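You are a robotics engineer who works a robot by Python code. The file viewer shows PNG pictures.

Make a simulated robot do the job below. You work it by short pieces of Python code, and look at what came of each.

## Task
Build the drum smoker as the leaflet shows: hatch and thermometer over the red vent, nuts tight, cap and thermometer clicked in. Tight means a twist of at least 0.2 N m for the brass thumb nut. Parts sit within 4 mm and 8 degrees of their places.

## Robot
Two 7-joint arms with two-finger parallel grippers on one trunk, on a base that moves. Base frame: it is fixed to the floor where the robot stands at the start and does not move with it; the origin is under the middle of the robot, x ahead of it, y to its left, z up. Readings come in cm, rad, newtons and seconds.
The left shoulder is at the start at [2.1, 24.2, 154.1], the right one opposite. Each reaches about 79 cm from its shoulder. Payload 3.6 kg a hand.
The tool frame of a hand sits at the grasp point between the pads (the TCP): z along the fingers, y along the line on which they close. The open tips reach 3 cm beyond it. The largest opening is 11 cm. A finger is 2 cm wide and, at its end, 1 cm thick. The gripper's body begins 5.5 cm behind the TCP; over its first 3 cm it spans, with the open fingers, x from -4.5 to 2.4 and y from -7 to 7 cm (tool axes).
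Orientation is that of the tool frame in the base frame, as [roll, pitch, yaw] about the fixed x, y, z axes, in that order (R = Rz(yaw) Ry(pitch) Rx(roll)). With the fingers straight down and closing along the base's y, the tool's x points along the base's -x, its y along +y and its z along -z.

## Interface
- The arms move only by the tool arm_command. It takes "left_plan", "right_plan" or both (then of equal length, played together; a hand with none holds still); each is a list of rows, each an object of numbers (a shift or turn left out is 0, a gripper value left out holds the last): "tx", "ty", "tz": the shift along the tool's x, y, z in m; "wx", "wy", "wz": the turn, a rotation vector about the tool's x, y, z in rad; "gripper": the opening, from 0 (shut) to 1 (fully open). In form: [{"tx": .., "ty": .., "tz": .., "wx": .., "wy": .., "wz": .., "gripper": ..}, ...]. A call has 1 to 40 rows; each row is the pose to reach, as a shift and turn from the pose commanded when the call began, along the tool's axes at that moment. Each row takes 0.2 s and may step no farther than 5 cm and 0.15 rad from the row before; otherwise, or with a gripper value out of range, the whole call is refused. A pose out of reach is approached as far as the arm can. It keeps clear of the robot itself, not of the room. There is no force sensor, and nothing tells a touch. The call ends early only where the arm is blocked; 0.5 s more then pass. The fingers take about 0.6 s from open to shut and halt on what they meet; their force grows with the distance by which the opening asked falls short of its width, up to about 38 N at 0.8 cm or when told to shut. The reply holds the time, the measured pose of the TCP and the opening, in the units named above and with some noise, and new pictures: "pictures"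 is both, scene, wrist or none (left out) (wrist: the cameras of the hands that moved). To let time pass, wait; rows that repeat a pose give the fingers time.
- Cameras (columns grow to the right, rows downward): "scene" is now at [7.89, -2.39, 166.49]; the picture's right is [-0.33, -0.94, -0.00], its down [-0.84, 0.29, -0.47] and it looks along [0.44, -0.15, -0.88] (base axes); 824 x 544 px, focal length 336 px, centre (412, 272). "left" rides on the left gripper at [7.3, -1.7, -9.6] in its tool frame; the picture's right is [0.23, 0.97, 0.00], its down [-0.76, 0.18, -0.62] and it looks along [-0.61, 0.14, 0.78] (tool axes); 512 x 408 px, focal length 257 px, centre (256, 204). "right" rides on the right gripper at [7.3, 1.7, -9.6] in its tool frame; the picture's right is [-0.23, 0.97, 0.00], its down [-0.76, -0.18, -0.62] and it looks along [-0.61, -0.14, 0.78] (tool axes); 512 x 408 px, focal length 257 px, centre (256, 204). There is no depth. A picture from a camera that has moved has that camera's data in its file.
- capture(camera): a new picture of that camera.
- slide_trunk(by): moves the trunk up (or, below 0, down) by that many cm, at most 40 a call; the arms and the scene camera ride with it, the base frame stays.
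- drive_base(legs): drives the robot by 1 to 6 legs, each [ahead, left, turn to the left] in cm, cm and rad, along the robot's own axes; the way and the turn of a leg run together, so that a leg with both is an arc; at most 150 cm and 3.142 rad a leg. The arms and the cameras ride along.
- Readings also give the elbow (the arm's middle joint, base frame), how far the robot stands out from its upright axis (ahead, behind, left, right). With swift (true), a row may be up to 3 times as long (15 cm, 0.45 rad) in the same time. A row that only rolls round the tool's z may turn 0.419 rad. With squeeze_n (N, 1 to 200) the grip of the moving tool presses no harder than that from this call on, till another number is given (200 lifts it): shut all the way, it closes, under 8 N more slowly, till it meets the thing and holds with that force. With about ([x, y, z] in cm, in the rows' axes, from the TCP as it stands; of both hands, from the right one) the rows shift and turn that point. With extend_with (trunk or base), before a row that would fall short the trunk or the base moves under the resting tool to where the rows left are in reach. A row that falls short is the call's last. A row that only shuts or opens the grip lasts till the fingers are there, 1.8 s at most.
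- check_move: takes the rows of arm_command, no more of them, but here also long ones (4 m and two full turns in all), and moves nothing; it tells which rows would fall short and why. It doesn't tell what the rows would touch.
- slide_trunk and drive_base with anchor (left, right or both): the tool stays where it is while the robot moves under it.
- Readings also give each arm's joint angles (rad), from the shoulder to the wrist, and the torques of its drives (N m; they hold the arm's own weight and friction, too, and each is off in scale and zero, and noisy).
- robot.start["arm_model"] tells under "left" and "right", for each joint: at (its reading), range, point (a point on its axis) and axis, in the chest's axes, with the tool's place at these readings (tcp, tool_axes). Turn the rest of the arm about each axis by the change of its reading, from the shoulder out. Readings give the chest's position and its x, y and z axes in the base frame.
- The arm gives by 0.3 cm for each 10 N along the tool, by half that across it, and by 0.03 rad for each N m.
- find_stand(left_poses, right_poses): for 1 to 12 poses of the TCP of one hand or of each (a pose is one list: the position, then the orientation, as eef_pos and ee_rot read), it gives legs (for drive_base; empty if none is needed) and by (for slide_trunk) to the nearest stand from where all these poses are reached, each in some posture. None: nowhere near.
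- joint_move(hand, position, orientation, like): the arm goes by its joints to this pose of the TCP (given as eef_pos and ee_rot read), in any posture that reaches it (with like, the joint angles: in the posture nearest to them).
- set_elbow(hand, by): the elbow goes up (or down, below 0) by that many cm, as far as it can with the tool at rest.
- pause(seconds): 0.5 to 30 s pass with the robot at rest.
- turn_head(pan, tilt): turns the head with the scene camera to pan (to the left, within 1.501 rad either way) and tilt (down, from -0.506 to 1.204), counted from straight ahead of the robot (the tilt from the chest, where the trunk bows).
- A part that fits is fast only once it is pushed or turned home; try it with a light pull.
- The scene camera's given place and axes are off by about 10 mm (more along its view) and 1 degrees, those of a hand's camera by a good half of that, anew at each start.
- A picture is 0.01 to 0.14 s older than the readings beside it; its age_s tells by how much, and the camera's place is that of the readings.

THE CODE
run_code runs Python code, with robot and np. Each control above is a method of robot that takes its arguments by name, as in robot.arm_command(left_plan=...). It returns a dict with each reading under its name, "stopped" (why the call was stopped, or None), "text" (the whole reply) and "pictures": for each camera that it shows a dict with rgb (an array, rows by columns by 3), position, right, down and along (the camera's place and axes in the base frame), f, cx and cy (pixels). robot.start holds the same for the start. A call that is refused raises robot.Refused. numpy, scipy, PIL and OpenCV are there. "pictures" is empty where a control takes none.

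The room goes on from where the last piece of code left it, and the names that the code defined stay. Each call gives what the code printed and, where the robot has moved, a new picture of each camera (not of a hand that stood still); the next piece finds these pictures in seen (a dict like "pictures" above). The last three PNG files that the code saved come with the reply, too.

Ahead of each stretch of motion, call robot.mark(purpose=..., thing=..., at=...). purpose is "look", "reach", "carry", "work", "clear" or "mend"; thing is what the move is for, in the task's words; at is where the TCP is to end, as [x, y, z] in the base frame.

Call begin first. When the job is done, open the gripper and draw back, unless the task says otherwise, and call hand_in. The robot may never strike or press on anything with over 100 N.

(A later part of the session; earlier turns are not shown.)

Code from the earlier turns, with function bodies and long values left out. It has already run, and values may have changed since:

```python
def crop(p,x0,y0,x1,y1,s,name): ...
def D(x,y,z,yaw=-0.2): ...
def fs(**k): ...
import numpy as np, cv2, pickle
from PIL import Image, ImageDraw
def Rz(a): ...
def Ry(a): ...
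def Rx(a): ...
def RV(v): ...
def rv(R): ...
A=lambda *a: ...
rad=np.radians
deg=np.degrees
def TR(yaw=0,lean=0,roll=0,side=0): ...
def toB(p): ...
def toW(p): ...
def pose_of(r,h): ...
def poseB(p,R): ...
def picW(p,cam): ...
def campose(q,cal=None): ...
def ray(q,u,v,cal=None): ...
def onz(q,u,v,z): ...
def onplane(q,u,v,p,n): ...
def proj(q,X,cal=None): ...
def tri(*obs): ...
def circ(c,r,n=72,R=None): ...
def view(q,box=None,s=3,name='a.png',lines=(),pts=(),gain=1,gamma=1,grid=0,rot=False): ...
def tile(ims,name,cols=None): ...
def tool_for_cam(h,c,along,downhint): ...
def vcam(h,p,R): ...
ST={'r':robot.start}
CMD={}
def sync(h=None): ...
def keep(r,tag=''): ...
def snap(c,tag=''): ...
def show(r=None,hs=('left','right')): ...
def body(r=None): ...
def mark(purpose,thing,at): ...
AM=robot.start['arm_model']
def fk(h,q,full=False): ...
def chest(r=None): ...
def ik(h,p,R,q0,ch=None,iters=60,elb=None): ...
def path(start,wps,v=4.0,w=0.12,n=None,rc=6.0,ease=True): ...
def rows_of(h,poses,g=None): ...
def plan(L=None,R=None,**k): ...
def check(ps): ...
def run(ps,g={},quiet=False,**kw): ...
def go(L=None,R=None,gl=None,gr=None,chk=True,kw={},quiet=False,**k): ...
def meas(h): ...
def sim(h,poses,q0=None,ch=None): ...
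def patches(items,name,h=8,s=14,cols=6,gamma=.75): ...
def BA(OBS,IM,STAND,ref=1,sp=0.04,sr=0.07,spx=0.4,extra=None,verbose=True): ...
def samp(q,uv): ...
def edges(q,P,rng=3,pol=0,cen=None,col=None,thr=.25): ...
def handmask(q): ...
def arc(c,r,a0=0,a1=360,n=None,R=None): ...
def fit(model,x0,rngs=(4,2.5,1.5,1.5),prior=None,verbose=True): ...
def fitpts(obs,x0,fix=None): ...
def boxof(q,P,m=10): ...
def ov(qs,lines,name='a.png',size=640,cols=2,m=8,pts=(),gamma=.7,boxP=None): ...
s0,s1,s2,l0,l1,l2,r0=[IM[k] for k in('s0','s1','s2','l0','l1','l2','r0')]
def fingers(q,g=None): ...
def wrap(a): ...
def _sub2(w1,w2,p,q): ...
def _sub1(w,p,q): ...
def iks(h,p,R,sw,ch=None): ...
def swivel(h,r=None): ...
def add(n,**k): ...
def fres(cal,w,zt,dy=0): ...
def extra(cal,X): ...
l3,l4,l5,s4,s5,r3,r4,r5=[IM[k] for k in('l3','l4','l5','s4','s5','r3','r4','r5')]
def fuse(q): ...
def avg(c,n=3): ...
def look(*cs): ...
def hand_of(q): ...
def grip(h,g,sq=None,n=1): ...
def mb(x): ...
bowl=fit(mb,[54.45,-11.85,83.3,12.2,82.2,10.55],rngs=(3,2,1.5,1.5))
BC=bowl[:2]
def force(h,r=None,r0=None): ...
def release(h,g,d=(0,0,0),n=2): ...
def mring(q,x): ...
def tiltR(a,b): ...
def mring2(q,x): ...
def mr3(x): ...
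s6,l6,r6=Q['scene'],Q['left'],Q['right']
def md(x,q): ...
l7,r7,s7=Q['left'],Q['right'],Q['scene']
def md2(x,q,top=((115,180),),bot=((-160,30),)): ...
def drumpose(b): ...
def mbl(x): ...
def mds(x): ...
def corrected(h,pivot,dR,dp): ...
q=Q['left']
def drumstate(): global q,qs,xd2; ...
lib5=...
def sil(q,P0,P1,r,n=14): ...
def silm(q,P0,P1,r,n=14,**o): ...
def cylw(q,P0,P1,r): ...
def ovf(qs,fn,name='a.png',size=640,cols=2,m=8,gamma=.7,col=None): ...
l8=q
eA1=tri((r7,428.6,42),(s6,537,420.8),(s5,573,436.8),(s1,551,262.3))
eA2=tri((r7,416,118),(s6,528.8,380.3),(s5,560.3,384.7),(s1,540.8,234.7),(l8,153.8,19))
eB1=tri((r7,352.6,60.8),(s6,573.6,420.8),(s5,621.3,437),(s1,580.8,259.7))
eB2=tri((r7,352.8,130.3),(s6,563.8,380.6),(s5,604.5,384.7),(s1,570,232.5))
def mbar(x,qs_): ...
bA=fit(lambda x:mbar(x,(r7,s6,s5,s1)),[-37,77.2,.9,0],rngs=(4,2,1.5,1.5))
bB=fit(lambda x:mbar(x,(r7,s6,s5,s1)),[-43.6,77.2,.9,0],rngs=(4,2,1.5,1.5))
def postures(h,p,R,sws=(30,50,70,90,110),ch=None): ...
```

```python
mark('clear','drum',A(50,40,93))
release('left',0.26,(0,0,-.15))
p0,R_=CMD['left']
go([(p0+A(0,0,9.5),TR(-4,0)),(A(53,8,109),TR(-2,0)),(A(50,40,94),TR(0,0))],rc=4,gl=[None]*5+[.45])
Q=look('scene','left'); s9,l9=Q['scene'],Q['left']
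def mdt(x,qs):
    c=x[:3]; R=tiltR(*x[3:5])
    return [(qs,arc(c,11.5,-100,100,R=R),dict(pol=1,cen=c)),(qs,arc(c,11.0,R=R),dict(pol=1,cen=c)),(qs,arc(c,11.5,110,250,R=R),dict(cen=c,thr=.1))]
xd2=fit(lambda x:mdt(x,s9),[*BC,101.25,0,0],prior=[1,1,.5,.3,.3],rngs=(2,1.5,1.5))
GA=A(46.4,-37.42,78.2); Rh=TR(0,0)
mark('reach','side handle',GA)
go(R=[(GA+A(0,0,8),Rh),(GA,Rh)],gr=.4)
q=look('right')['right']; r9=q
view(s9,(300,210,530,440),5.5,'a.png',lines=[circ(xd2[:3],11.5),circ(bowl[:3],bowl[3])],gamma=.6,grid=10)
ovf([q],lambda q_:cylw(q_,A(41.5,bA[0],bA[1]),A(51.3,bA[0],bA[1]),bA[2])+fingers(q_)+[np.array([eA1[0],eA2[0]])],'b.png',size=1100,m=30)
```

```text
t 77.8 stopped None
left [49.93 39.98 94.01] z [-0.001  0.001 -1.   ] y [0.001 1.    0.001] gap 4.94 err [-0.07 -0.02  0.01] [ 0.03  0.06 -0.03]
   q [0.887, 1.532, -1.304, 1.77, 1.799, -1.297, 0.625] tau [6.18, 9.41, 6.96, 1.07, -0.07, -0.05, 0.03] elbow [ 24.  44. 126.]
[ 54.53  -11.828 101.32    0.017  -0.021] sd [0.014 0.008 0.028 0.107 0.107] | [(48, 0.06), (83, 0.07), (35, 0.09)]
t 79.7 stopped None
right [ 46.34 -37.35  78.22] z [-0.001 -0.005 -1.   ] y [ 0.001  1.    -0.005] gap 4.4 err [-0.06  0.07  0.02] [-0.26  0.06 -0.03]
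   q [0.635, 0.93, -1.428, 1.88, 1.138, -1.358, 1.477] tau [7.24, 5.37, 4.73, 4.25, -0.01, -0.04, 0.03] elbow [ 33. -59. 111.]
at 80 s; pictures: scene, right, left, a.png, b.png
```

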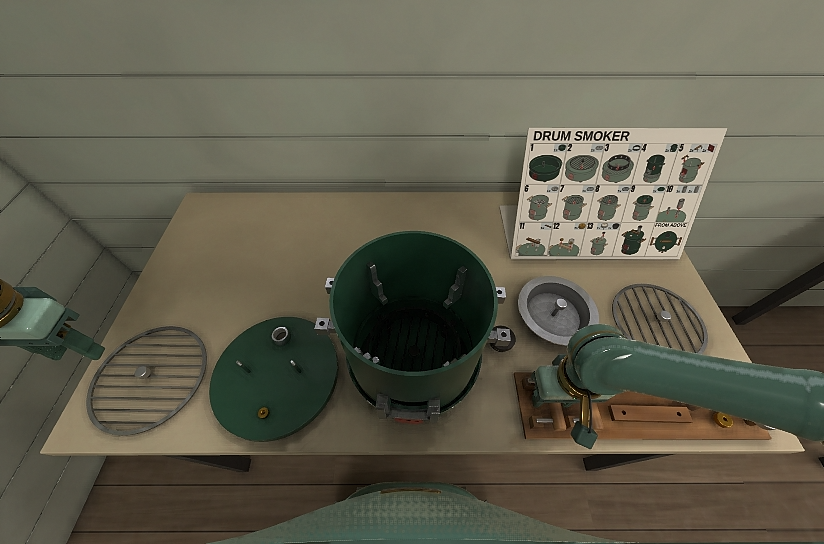

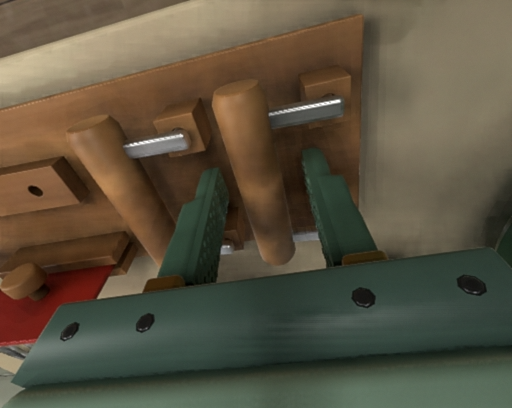

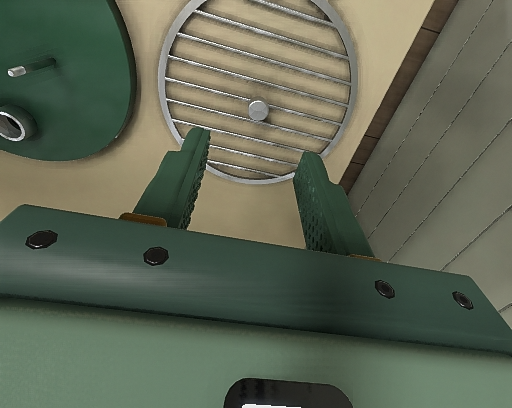

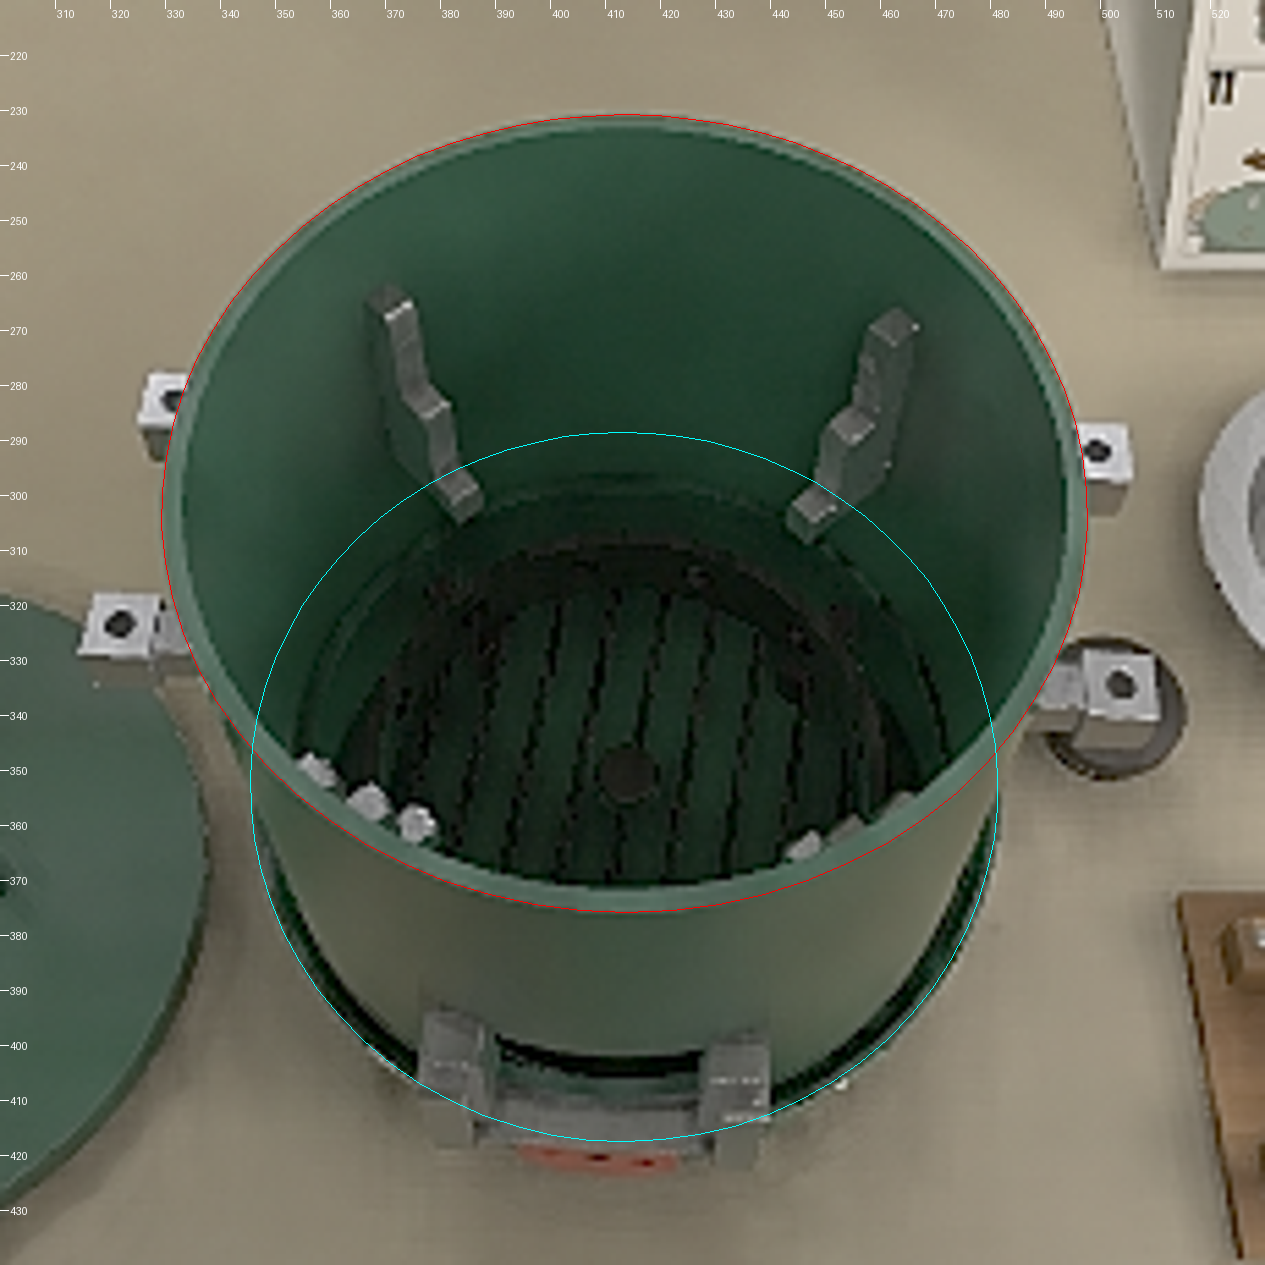

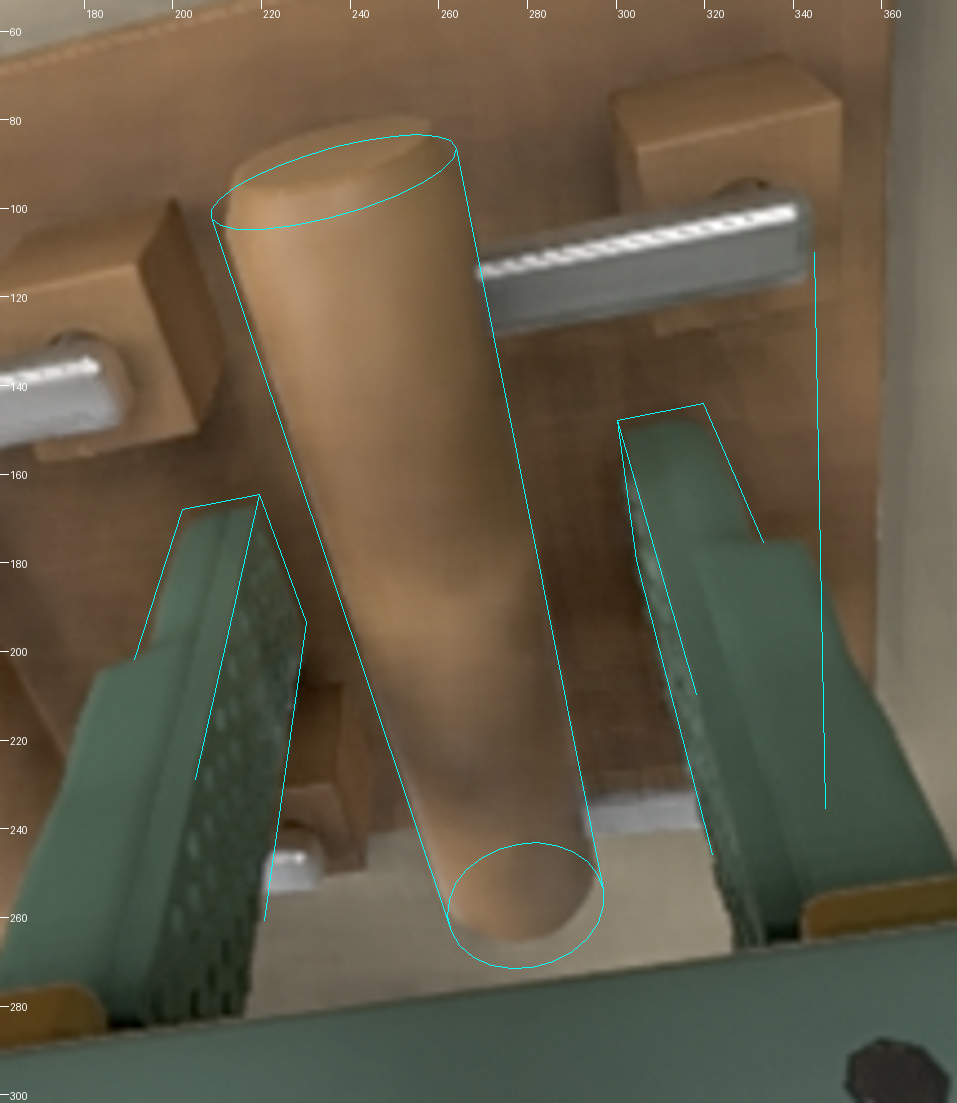

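```python
DT=A(54.53,-11.83,101.32); ZS=DT[2]-3.88
SK={n:onz(s9,u,v,ZS) for n,(u,v) in dict(rn=(503.7,334.4),rf=(499.4,292),ln=(321.8,323.3),lf=(331.7,282.8)).items()}; print(SK)
print(deg(np.arctan2(*(SK['rf']-SK['rn'])[1::-1])),deg(np.arctan2(*(SK['lf']-SK['ln'])[1::-1])),deg(np.arctan2(*(SK['ln']-SK['rn'])[1::-1]))-90,np.linalg.norm(SK['ln']-SK['rn'])/2,np.linalg.norm(SK['rf']-SK['rn']),sum(SK.values())/4)
DYAW=-4.4
grip('right',0)
qg=look('right')['right']
Rs=TR(DYAW,0); mid=(SK['rn']+SK['rf'])/2
pf=mid+Rz(rad(DYAW))@A(0,-3.6,0)+A(0,0,1.4); print(pf)
mark('carry','side handle',pf)
p0=CMD['right'][0]
go(R=[(p0+A(0,0,7),Rh),(A(48.5,-35,100),TR(-2,0)),(pf+A(0,-1,4.8),Rs),(pf+A(0,0,3.8),Rs)],rc=4)
Q=look('right','scene'); q=Q['right']; qs=Q['scene']
view(q,(190,20,420,270),5,'a.png',pts=[SK['rn'],SK['rf']],grid=10)
view(qs,(470,230,590,370),8,'b.png',pts=[SK['rn'],SK['rf']],grid=10);
```

```text
{'rn': array([ 50.108, -24.43 ,  97.44 ]), 'rf': array([ 57.079, -24.89 ,  97.44 ]), 'ln': array([51.879,  1.274, 97.44 ]), 'lf': array([58.808,  0.804, 97.44 ])}
-3.7767316791928063 -3.881971041211883 -3.940078216494797 12.882236710305977 6.985354282319432 [ 54.468 -11.81   97.44 ]
right gap 2.05 t 80.2 err [0.03 0.01 0.18]
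[ 53.317 -28.249  98.84 ]
t 83.2 stopped None
right [ 53.28 -28.26 102.58] z [-0.001 -0.004 -1.   ] y [ 0.081  0.997 -0.004] gap 2.05 err [-0.04 -0.01 -0.06] [-0.2   0.07 -0.22]
   q [1.264, 0.787, -1.389, 2.157, 1.97, -2.016, 2.089] tau [10.98, 1.74, 7.2, 1.82, 0.03, -0.05, -0.02] elbow [ 44. -56. 120.]
at 83 s; pictures: scene, right, a.png, b.png
```

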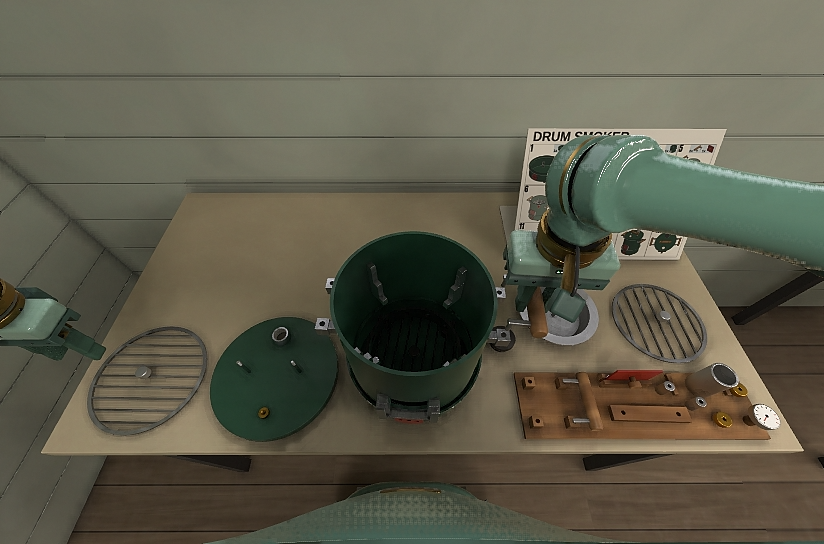

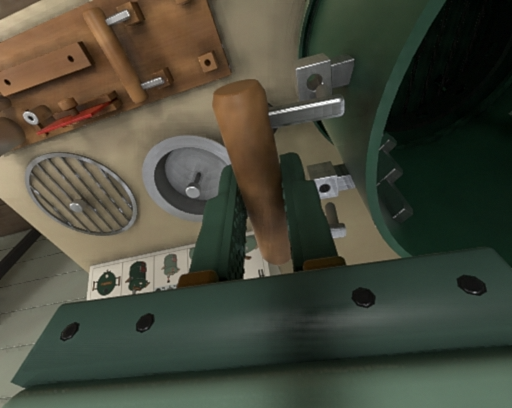

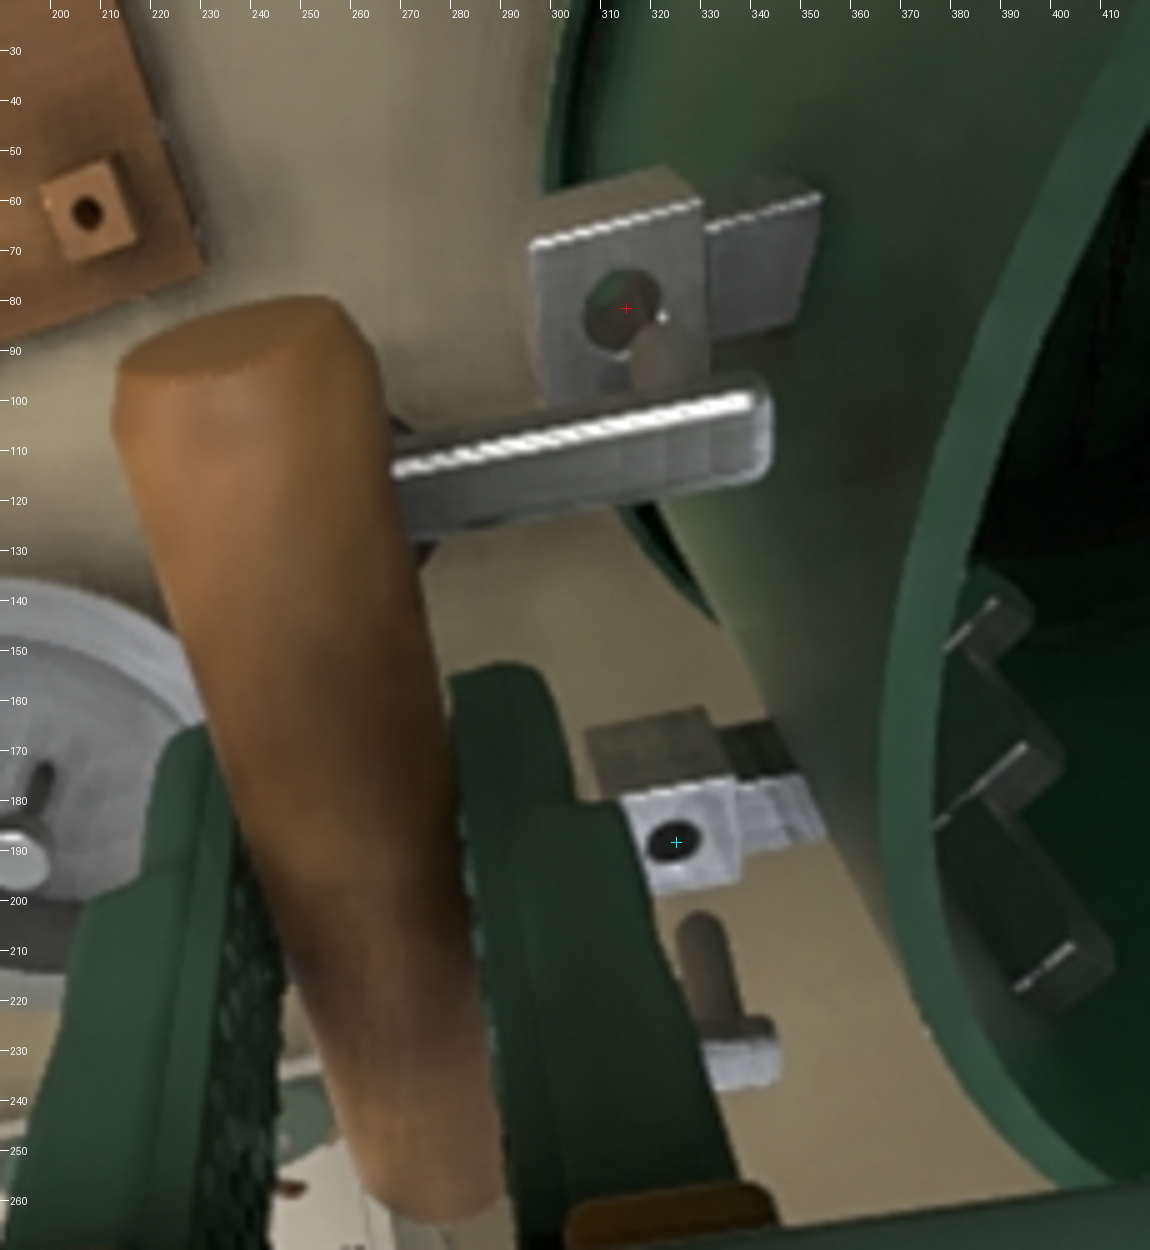

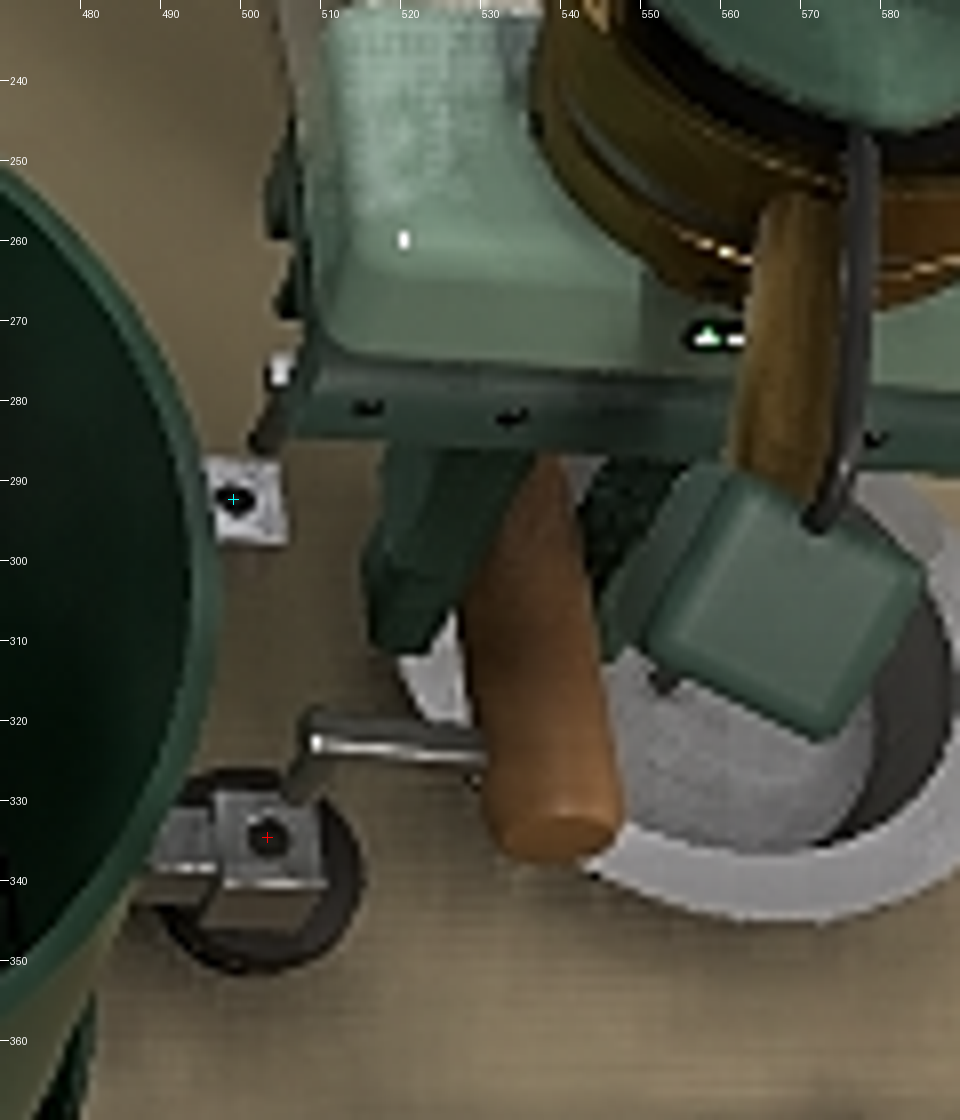

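```python
def pair(q,uv1,uv2,L=7.0,axis=None):
    """two points L apart on the two rays, level (or square to axis)"""
    o,d1=ray(q,*uv1); _,d2=ray(q,*uv2); a=A(0,0,1) if axis is None else axis
    e1=d1/(d1@a); e2=d2/(d2@a); s=L/np.linalg.norm(e1-e2)*np.sign(d1@a); return o+e1*s,o+e2*s
p,R=hand_of(q)
hn,hf=pair(q,(314.6,81.9),(324.6,188.2)); print('holes',hn,hf)
tn,tf=pair(q,(323.2,91.8),(330,206),axis=R[:,2]); print('tips',tn,tf,R.T@(tn-p),R.T@(tf-p))
print(tri((q,323.2,91.8),(qs,507,327.3)),tri((q,330,206),(qs,502.8,284.8)))
an,af=pair(q,(344.7,108),(346,232.7),axis=R[:,2]); print('arm ends',an,af,R.T@(an-p),R.T@(af-p))
def pins(q_,tn,tf,up): return cylw(q_,tn,tn+up*2,.33)+cylw(q_,tf,tf+up*2,.33)+[circ(hn,.42),circ(hf,.42)]
ims=[]
for box in((295,65,350,120),(305,180,360,240)):
    im=view(q,box,12,None,lines=pins(q,tn,tf,A(0,0,1)),gamma=.7,grid=5); ims.append(im); ims.append(view(q,box,12,None,gamma=.7,gain=1.5,grid=5))
tile(ims,'a.png',2)
```

```text
holes [ 50.134 -24.45   97.335] [ 57.118 -24.923  97.335]
tips [ 50.116 -24.383  99.299] [ 57.091 -24.973  99.294] [3.502 3.634 3.291] [-3.498  3.602  3.291]
(array([ 50.056, -24.417,  99.719]), [array([0.9, 1.6]), array([0.2, 0.6])]) (array([ 57.149, -25.   ,  99.329]), [array([-0.2,  1.1]), array([-0.2,  0.4])])
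arm ends [ 50.172 -24.03  101.712] [ 57.147 -24.62  101.706] [3.476 3.982 0.877] [-3.524  3.949  0.877]
at 83 s; pictures: a.png
```

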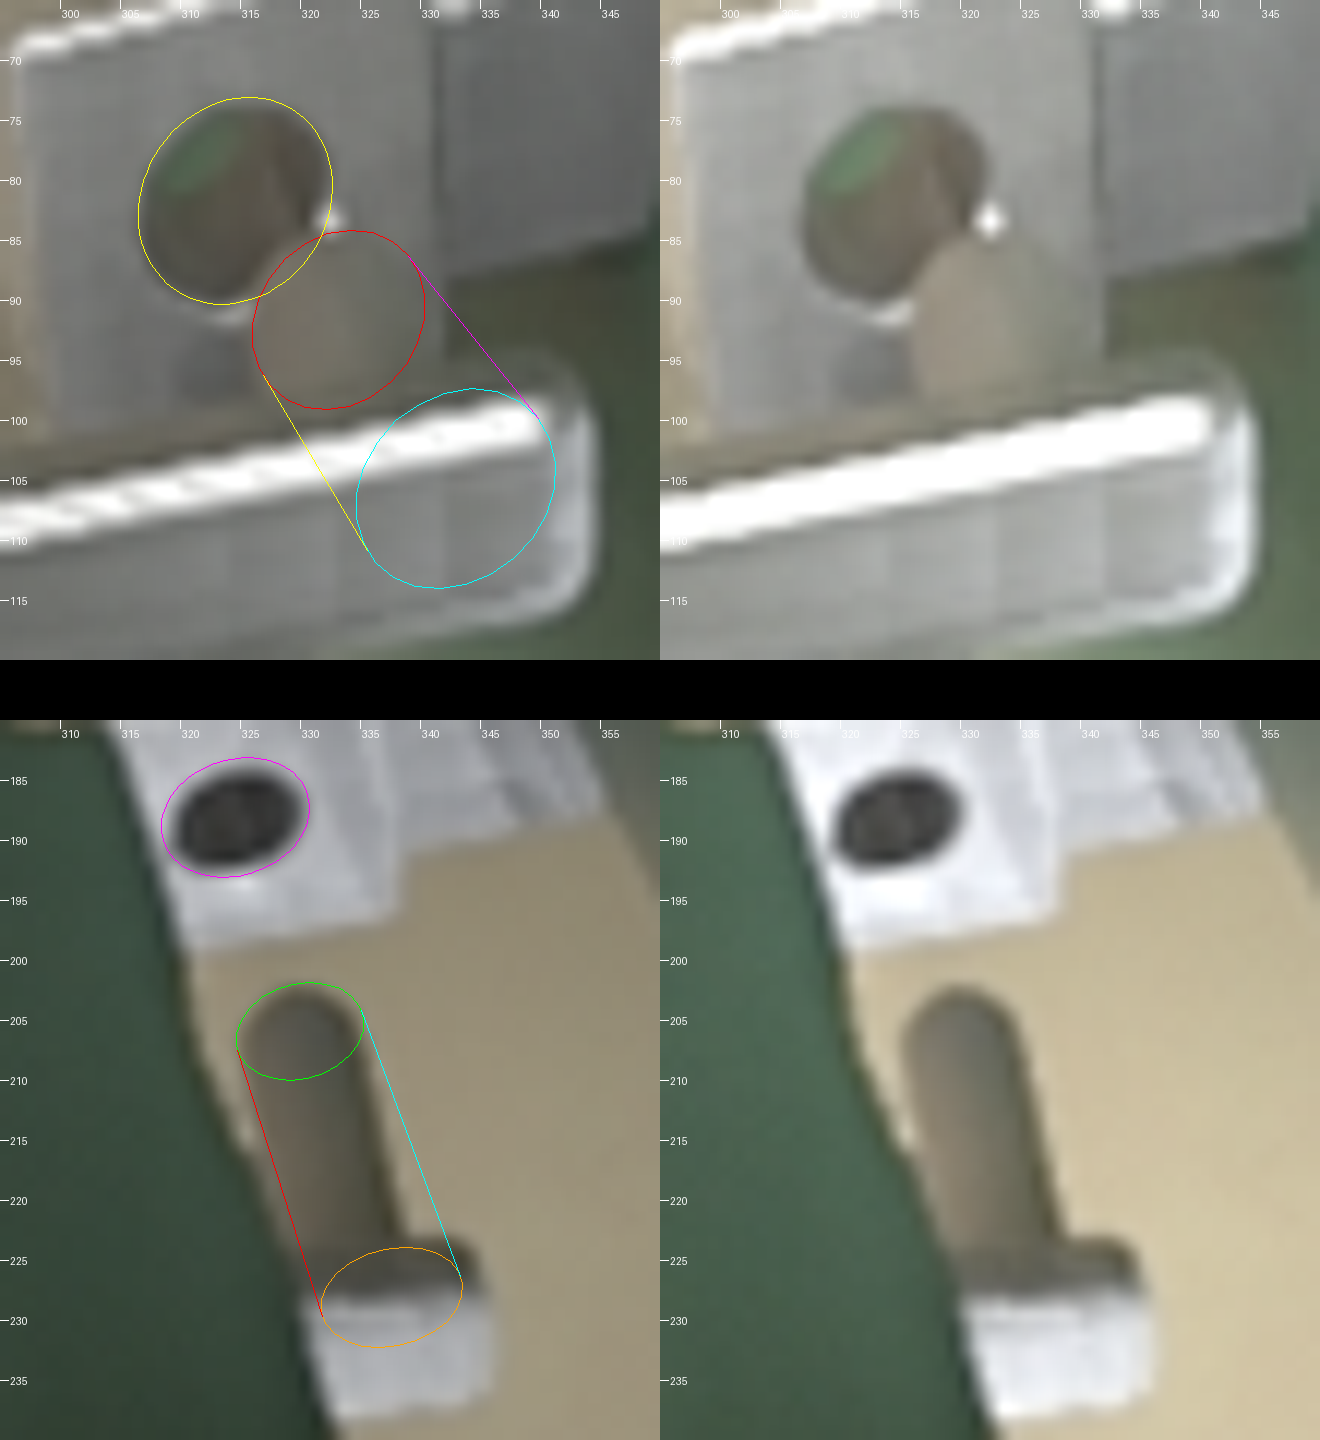

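```python
def tips_now(h,*T):
    p,R=meas(h); return [p+R@t for t in T]
TN,TF=R.T@(tn-p),R.T@(tf-p)
ra=ST['r']; piv=(tn+tf)/2; d=(hn+hf)/2-piv
dR=Rz(rad(.9))@Rz(rad(-4))@Rx(rad(-3))@Rz(rad(4))
w1=corrected('right',piv,dR,[d[0],d[1]+.02,-1.3]); w2=(w1[0]+A(0,0,-1.35),w1[1])
go(R=[w1,w2],v=.6,w=.04,rc=0); print(force('right',r0=ra),tips_now('right',TN,TF))
q=look('right')['right']; view(q,(270,50,380,260),5.5,'a.png',grid=10);
```

```text
t 84.7 stopped None
right [ 53.44 -28.04 100.24] z [-0.005 -0.056 -0.998] y [ 0.065  0.996 -0.057] gap 2.05 err [0.03 0.02 0.07] [-0.24  0.09 -0.26]
   q [1.234, 0.744, -1.438, 2.114, 1.909, -2.03, 2.093] tau [11.46, 1.12, 6.88, 2.28, 0.03, -0.08, -0.01] elbow [ 45. -55. 119.]
(array([ 1.2, -1.3, -0.4]), array([ 0.31,  0.21, -0.01])) [array([ 50.164, -24.378,  96.752]), array([ 57.147, -24.869,  96.747])]
at 85 s; pictures: scene, right, a.png
```

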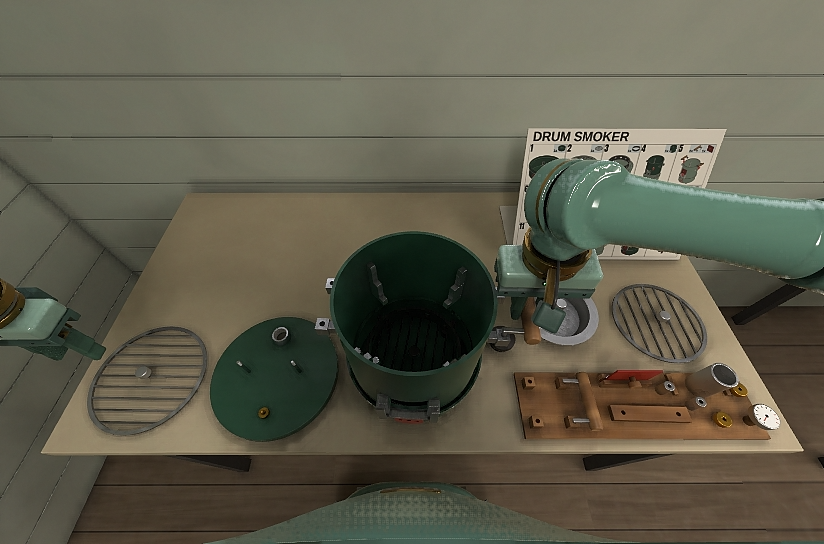

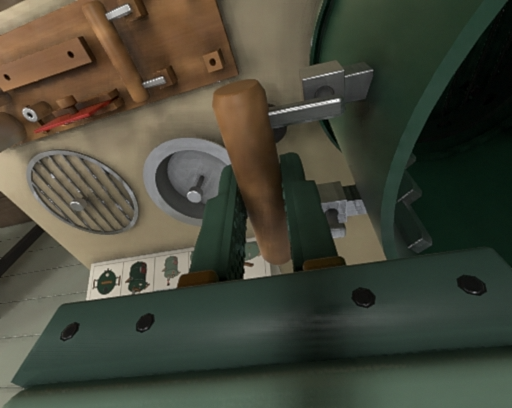

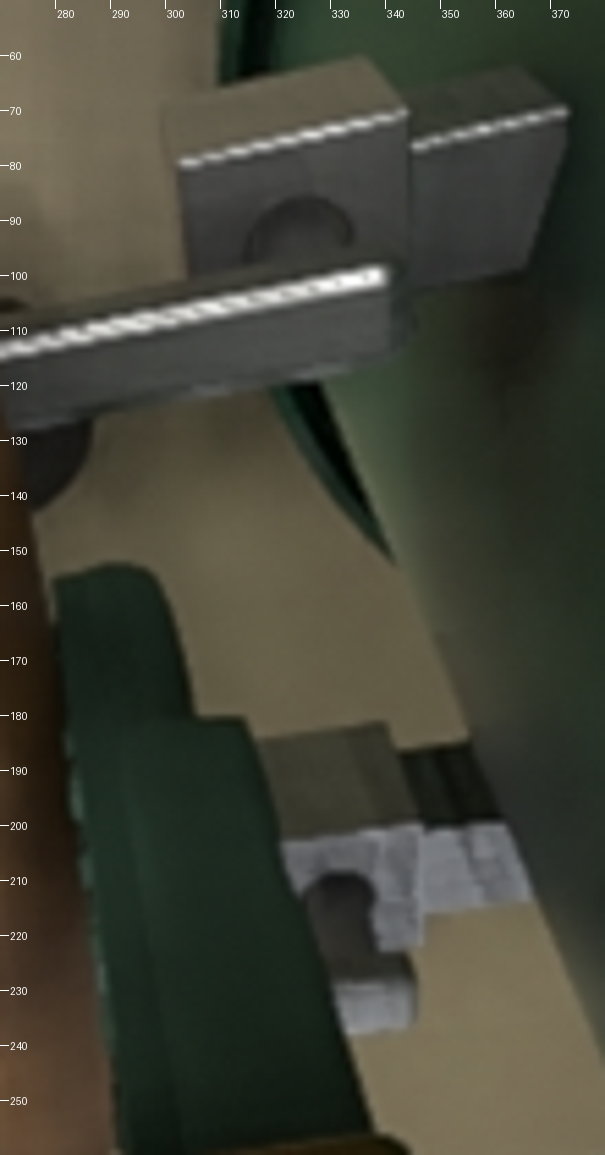

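```python
p0,R_=CMD['right']
go(R=[(p0+A(0,0,-1.3),R_)],v=.6); print(force('right',r0=ra),tips_now('right',TN,TF))
q=look('right')['right']; view(q,(270,50,380,260),5.5,'a.png',grid=10);
```

```text
t 85.7 stopped None
right [ 53.44 -28.11  98.88] z [-0.004 -0.054 -0.999] y [ 0.066  0.996 -0.055] gap 2.05 err [ 0.04 -0.05  0.01] [-0.13  0.03 -0.32]
   q [1.203, 0.74, -1.44, 2.1, 1.866, -2.011, 2.07] tau [10.8, 1.87, 6.51, 2.22, -0.06, -0.03, -0.04] elbow [ 44. -54. 119.]
(array([1.6, 0.2, 1.5]), array([-0.08,  0.4 , -0.04])) [array([ 50.177, -24.439,  95.395]), array([ 57.159, -24.937,  95.397])]
at 86 s; pictures: scene, right, a.png
```

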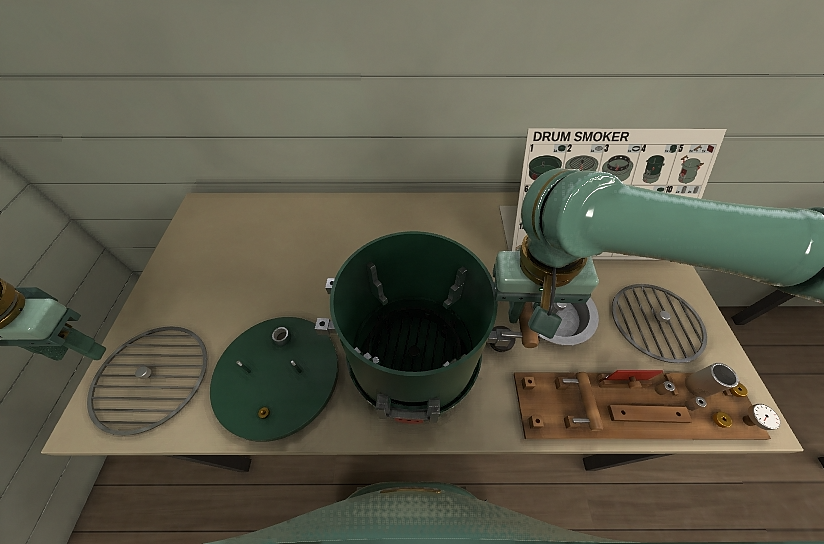

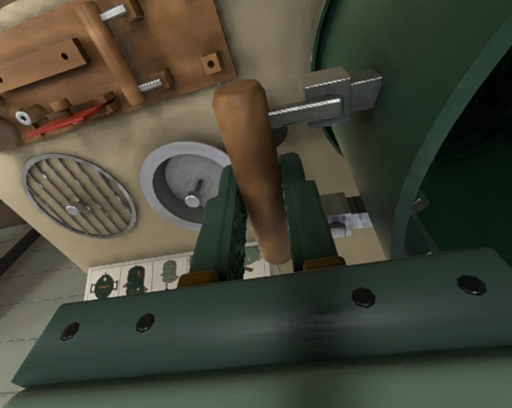

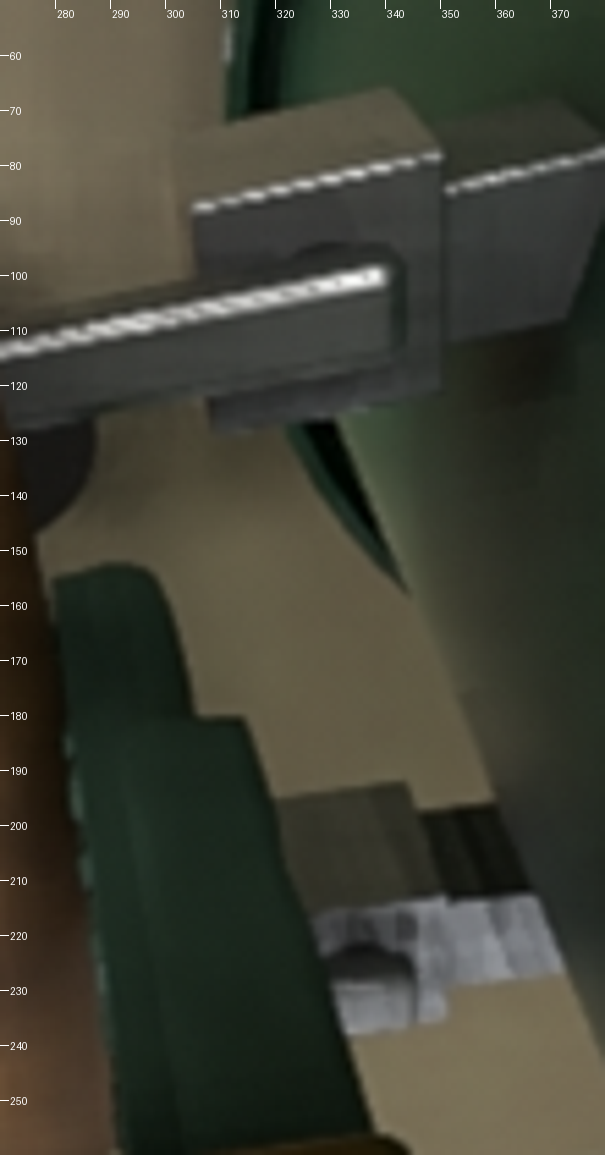

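```python
p0,R_=CMD['right']
go(R=[(p0+A(0,0,-.22),R_)],v=.6); print(force('right',r0=ra),tips_now('right',TN,TF))
GB=A(46.35,-43.97,78.15)
mark('clear','side handle',p0+A(0,0,5))
release('right',0.36,(0,0,.1))
qa=look('right')['right']
mark('reach','side handle',GB)
go(R=[(p0+A(0,-.5,6),Rs),(A(49,-40,102),Rh),(GB+A(0,0,9),Rh),(GB,Rh)],gr=[None,None,.38],rc=4)
Q=look('right','scene'); q=Q['right']; qs=Q['scene']
ovf([q],lambda q_:cylw(q_,A(41.35,-43.97,77),A(51.35,-43.97,77),1.0)+fingers(q_)+[np.array([eB1[0],eB2[0]])],'b.png',size=900,m=30)
tile([view(qs,(470,260,570,370),7,None,pts=[SK['rn'],SK['rf']],grid=10),view(qa,(190,50,400,270),3.5,None)],'a.png')
```

```text
t 86.1 stopped None
right [ 53.45 -28.12  98.84] z [-0.003 -0.048 -0.999] y [ 0.064  0.997 -0.049] gap 2.05 err [ 0.05 -0.06  0.19] [ 0.22  0.01 -0.2 ]
   q [1.197, 0.744, -1.435, 2.098, 1.861, -2.002, 2.059] tau [9.22, 2.53, 4.69, 1.37, -0.13, -0.17, -0.03] elbow [ 44. -55. 119.]
(array([1.4, 1.2, 7.6]), array([-0.04,  0.38, -0.03])) [array([ 50.183, -24.432,  95.376]), array([ 57.166, -24.916,  95.378])]
t 90.0 stopped None
right [ 46.36 -44.11  78.08] z [ 0.002 -0.005 -1.   ] y [ 0.005  1.    -0.005] gap 4.16 err [ 0.01 -0.14 -0.07] [-0.26 -0.11 -0.26]
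   q [0.607, 1.073, -1.405, 1.831, 1.155, -1.185, 1.272] tau [6.52, 7.63, 5.06, 3.34, 0.01, -0.16, -0.02] elbow [ 31. -62. 114.]
at 90 s; pictures: scene, right, b.png, a.png
```

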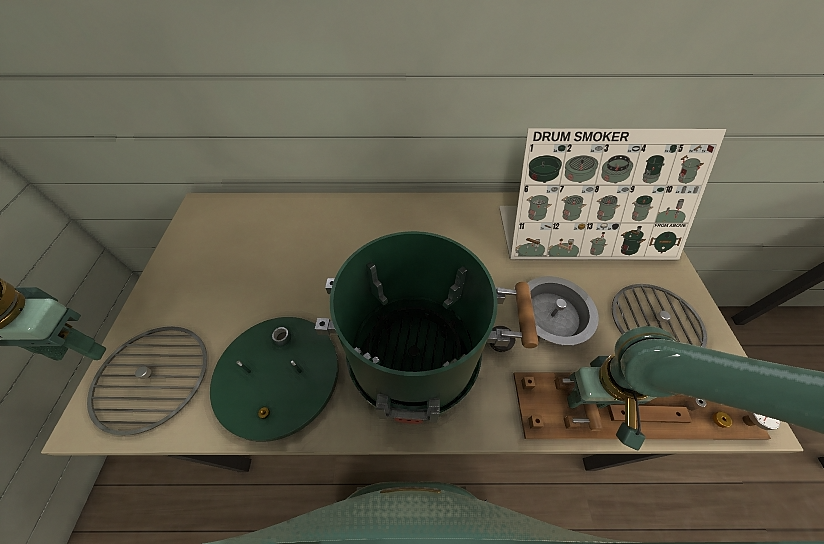

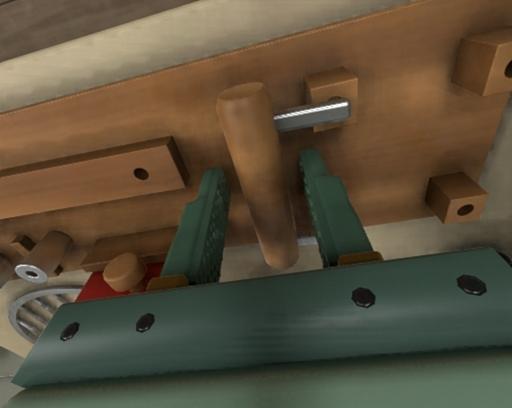

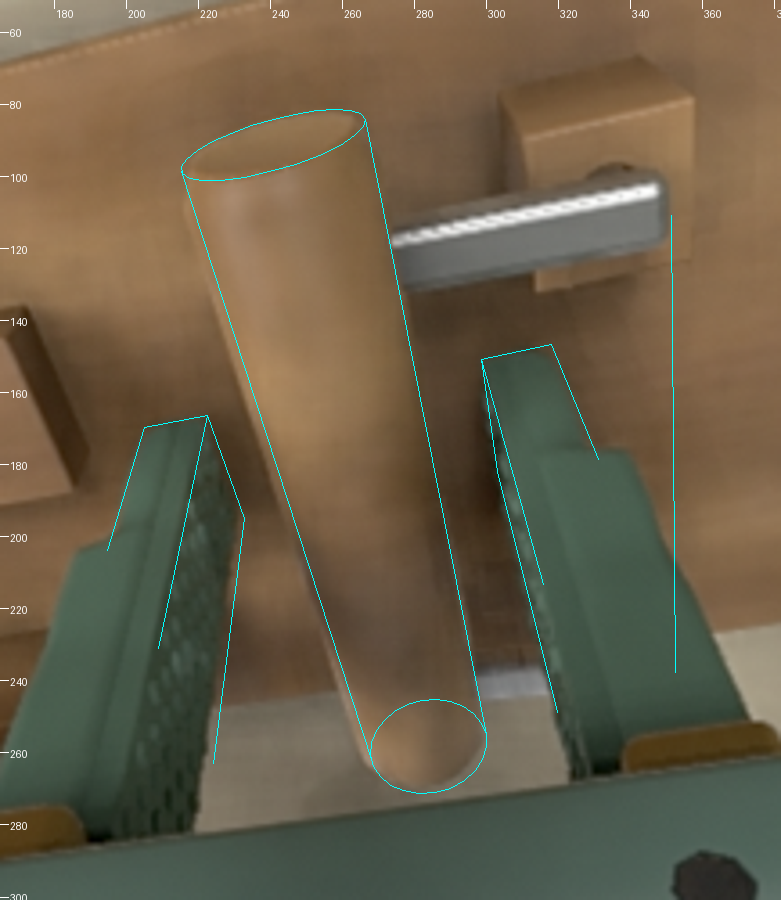

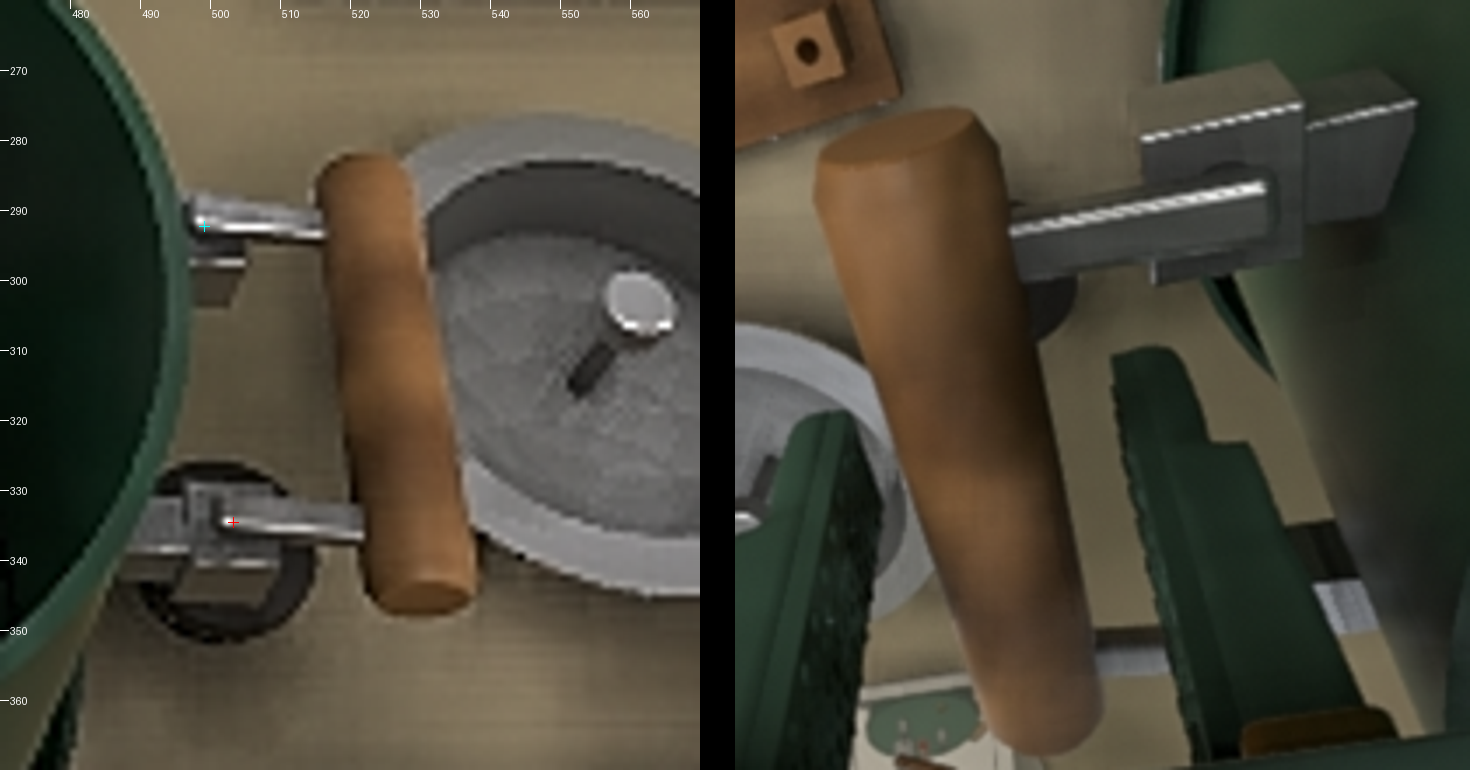

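```python
grip('right',0)
Rs2=Rz(rad(-3.9))@Rx(rad(3))@TR(-180,0); mid=(SK['ln']+SK['lf'])/2
pf=mid+A(0,0,1.8)-Rs2@((TN+TF)/2); print(pf)
p0=CMD['right'][0]
wr=[(p0+A(0,0,7),Rh),(A(50,-40,107),TR(-55,0)),(A(54,-14,109),TR(-125,0)),(pf+A(0,-.3,5),Rs2),(pf,Rs2)]
ps=plan(R=wr,rc=4,w=.13); print(len(ps['right']),check(ps),sim('right',ps['right']))
mark('carry','side handle',pf-A(0,0,3.8))
go(R=wr,rc=4,w=.13)
Q=look('right','scene'); q=Q['right']; qs=Q['scene']
view(q,(270,50,380,260),5.5,'a.png',pts=[SK['ln'],SK['lf']],grid=10,gamma=.8);
```

```text
right gap 2.03 t 90.6 err [-0.06 -0.17 -0.08]
[ 55.576   4.472 102.716]
30 right hand would fall short: row 15, 16, 17, 18, 19, 20, 21, 22, 23, 24, 25, 26, 27, 28 (row 15: joint 3, 7 at its end (1 is at the shoulder); short by 2.5 cm and 0.122 rad; another posture of the arm reaches the last pose; with extend_with the robot looks for a place from which the rows are in reach) (array([ 2.396, -0.381, -2.546,  1.282,  2.842, -0.946,  2.982]), np.float64(47.74952220104291), array([ 43.559, -22.388, 146.449]))
Traceback (most recent call last):
  File "code53", line 9, in <module>
    go(R=wr,rc=4,w=.13)
    ~~^^^^^^^^^^^^^^^^^
RuntimeError: right hand would fall short: row 15, 16, 17, 18, 19, 20, 21, 22, 23, 24, 25, 26, 27, 28 (row 15: joint 3, 7 at its end (1 is at the shoulder); short by 2.5 cm and 0.122 rad; another posture of the arm reaches the last pose; with extend_with the robot looks for a place from which the rows are in reach)
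at 91 s; pictures: scene, right
```

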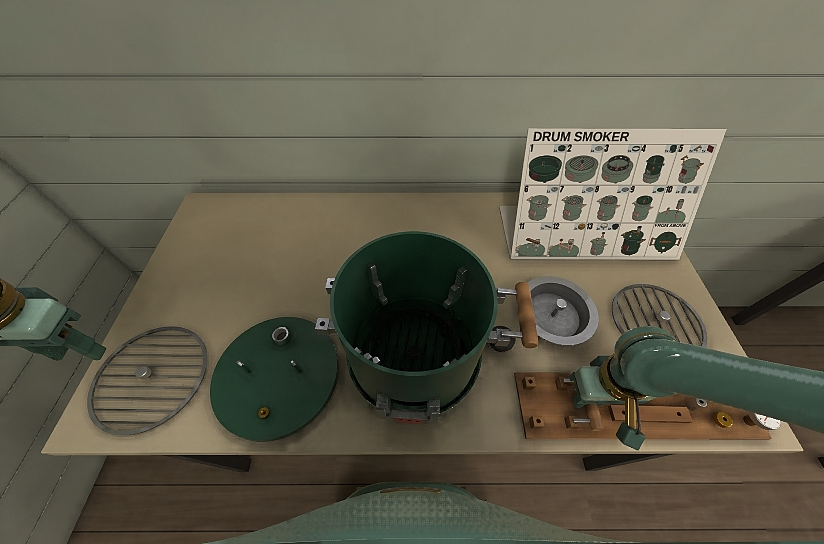

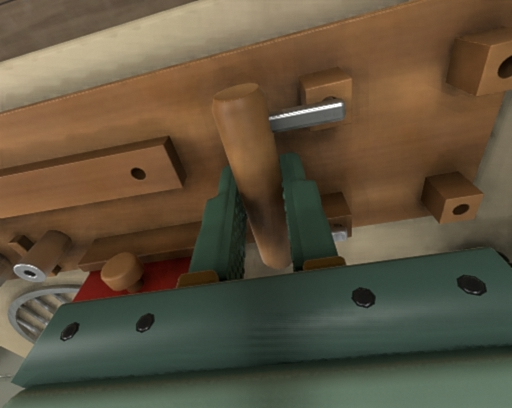

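```python
wr=[(p0+A(0,0,7),Rh),(A(51,-40,107),TR(55,0)),(A(54,-14,109),TR(125,0)),(pf+A(0,-.3,5),Rs2),(pf,Rs2)]
ps=plan(R=wr,rc=4,w=.13); print(len(ps['right']),check(ps),sim('right',ps['right']))
go(R=wr,rc=4,w=.13)
Q=look('right','scene'); q=Q['right']; qs=Q['scene']
view(q,(270,50,380,260),5.5,'a.png',pts=[SK['ln'],SK['lf']],grid=10,gamma=.8);
```

```text
29 every row is in reach (array([ 1.111, -0.315, -1.172,  1.227,  1.711, -2.282, -0.911]), np.float64(0.003995001907331016), array([ 46.672, -23.301, 115.161]))
t 96.9 stopped None
right [ 55.57   4.44 102.6 ] z [ 0.006  0.049 -0.999] y [-0.067 -0.997 -0.05 ] gap 2.03 err [-0.01 -0.03 -0.12] [-0.17 -0.16  0.06]
   q [1.168, -0.291, -1.248, 1.236, 1.751, -2.199, -0.918] tau [12.77, -5.17, 5.65, 3.75, -0.04, -0.04, 0.02] elbow [ 47. -24. 116.]
at 97 s; pictures: scene, right, a.png
```

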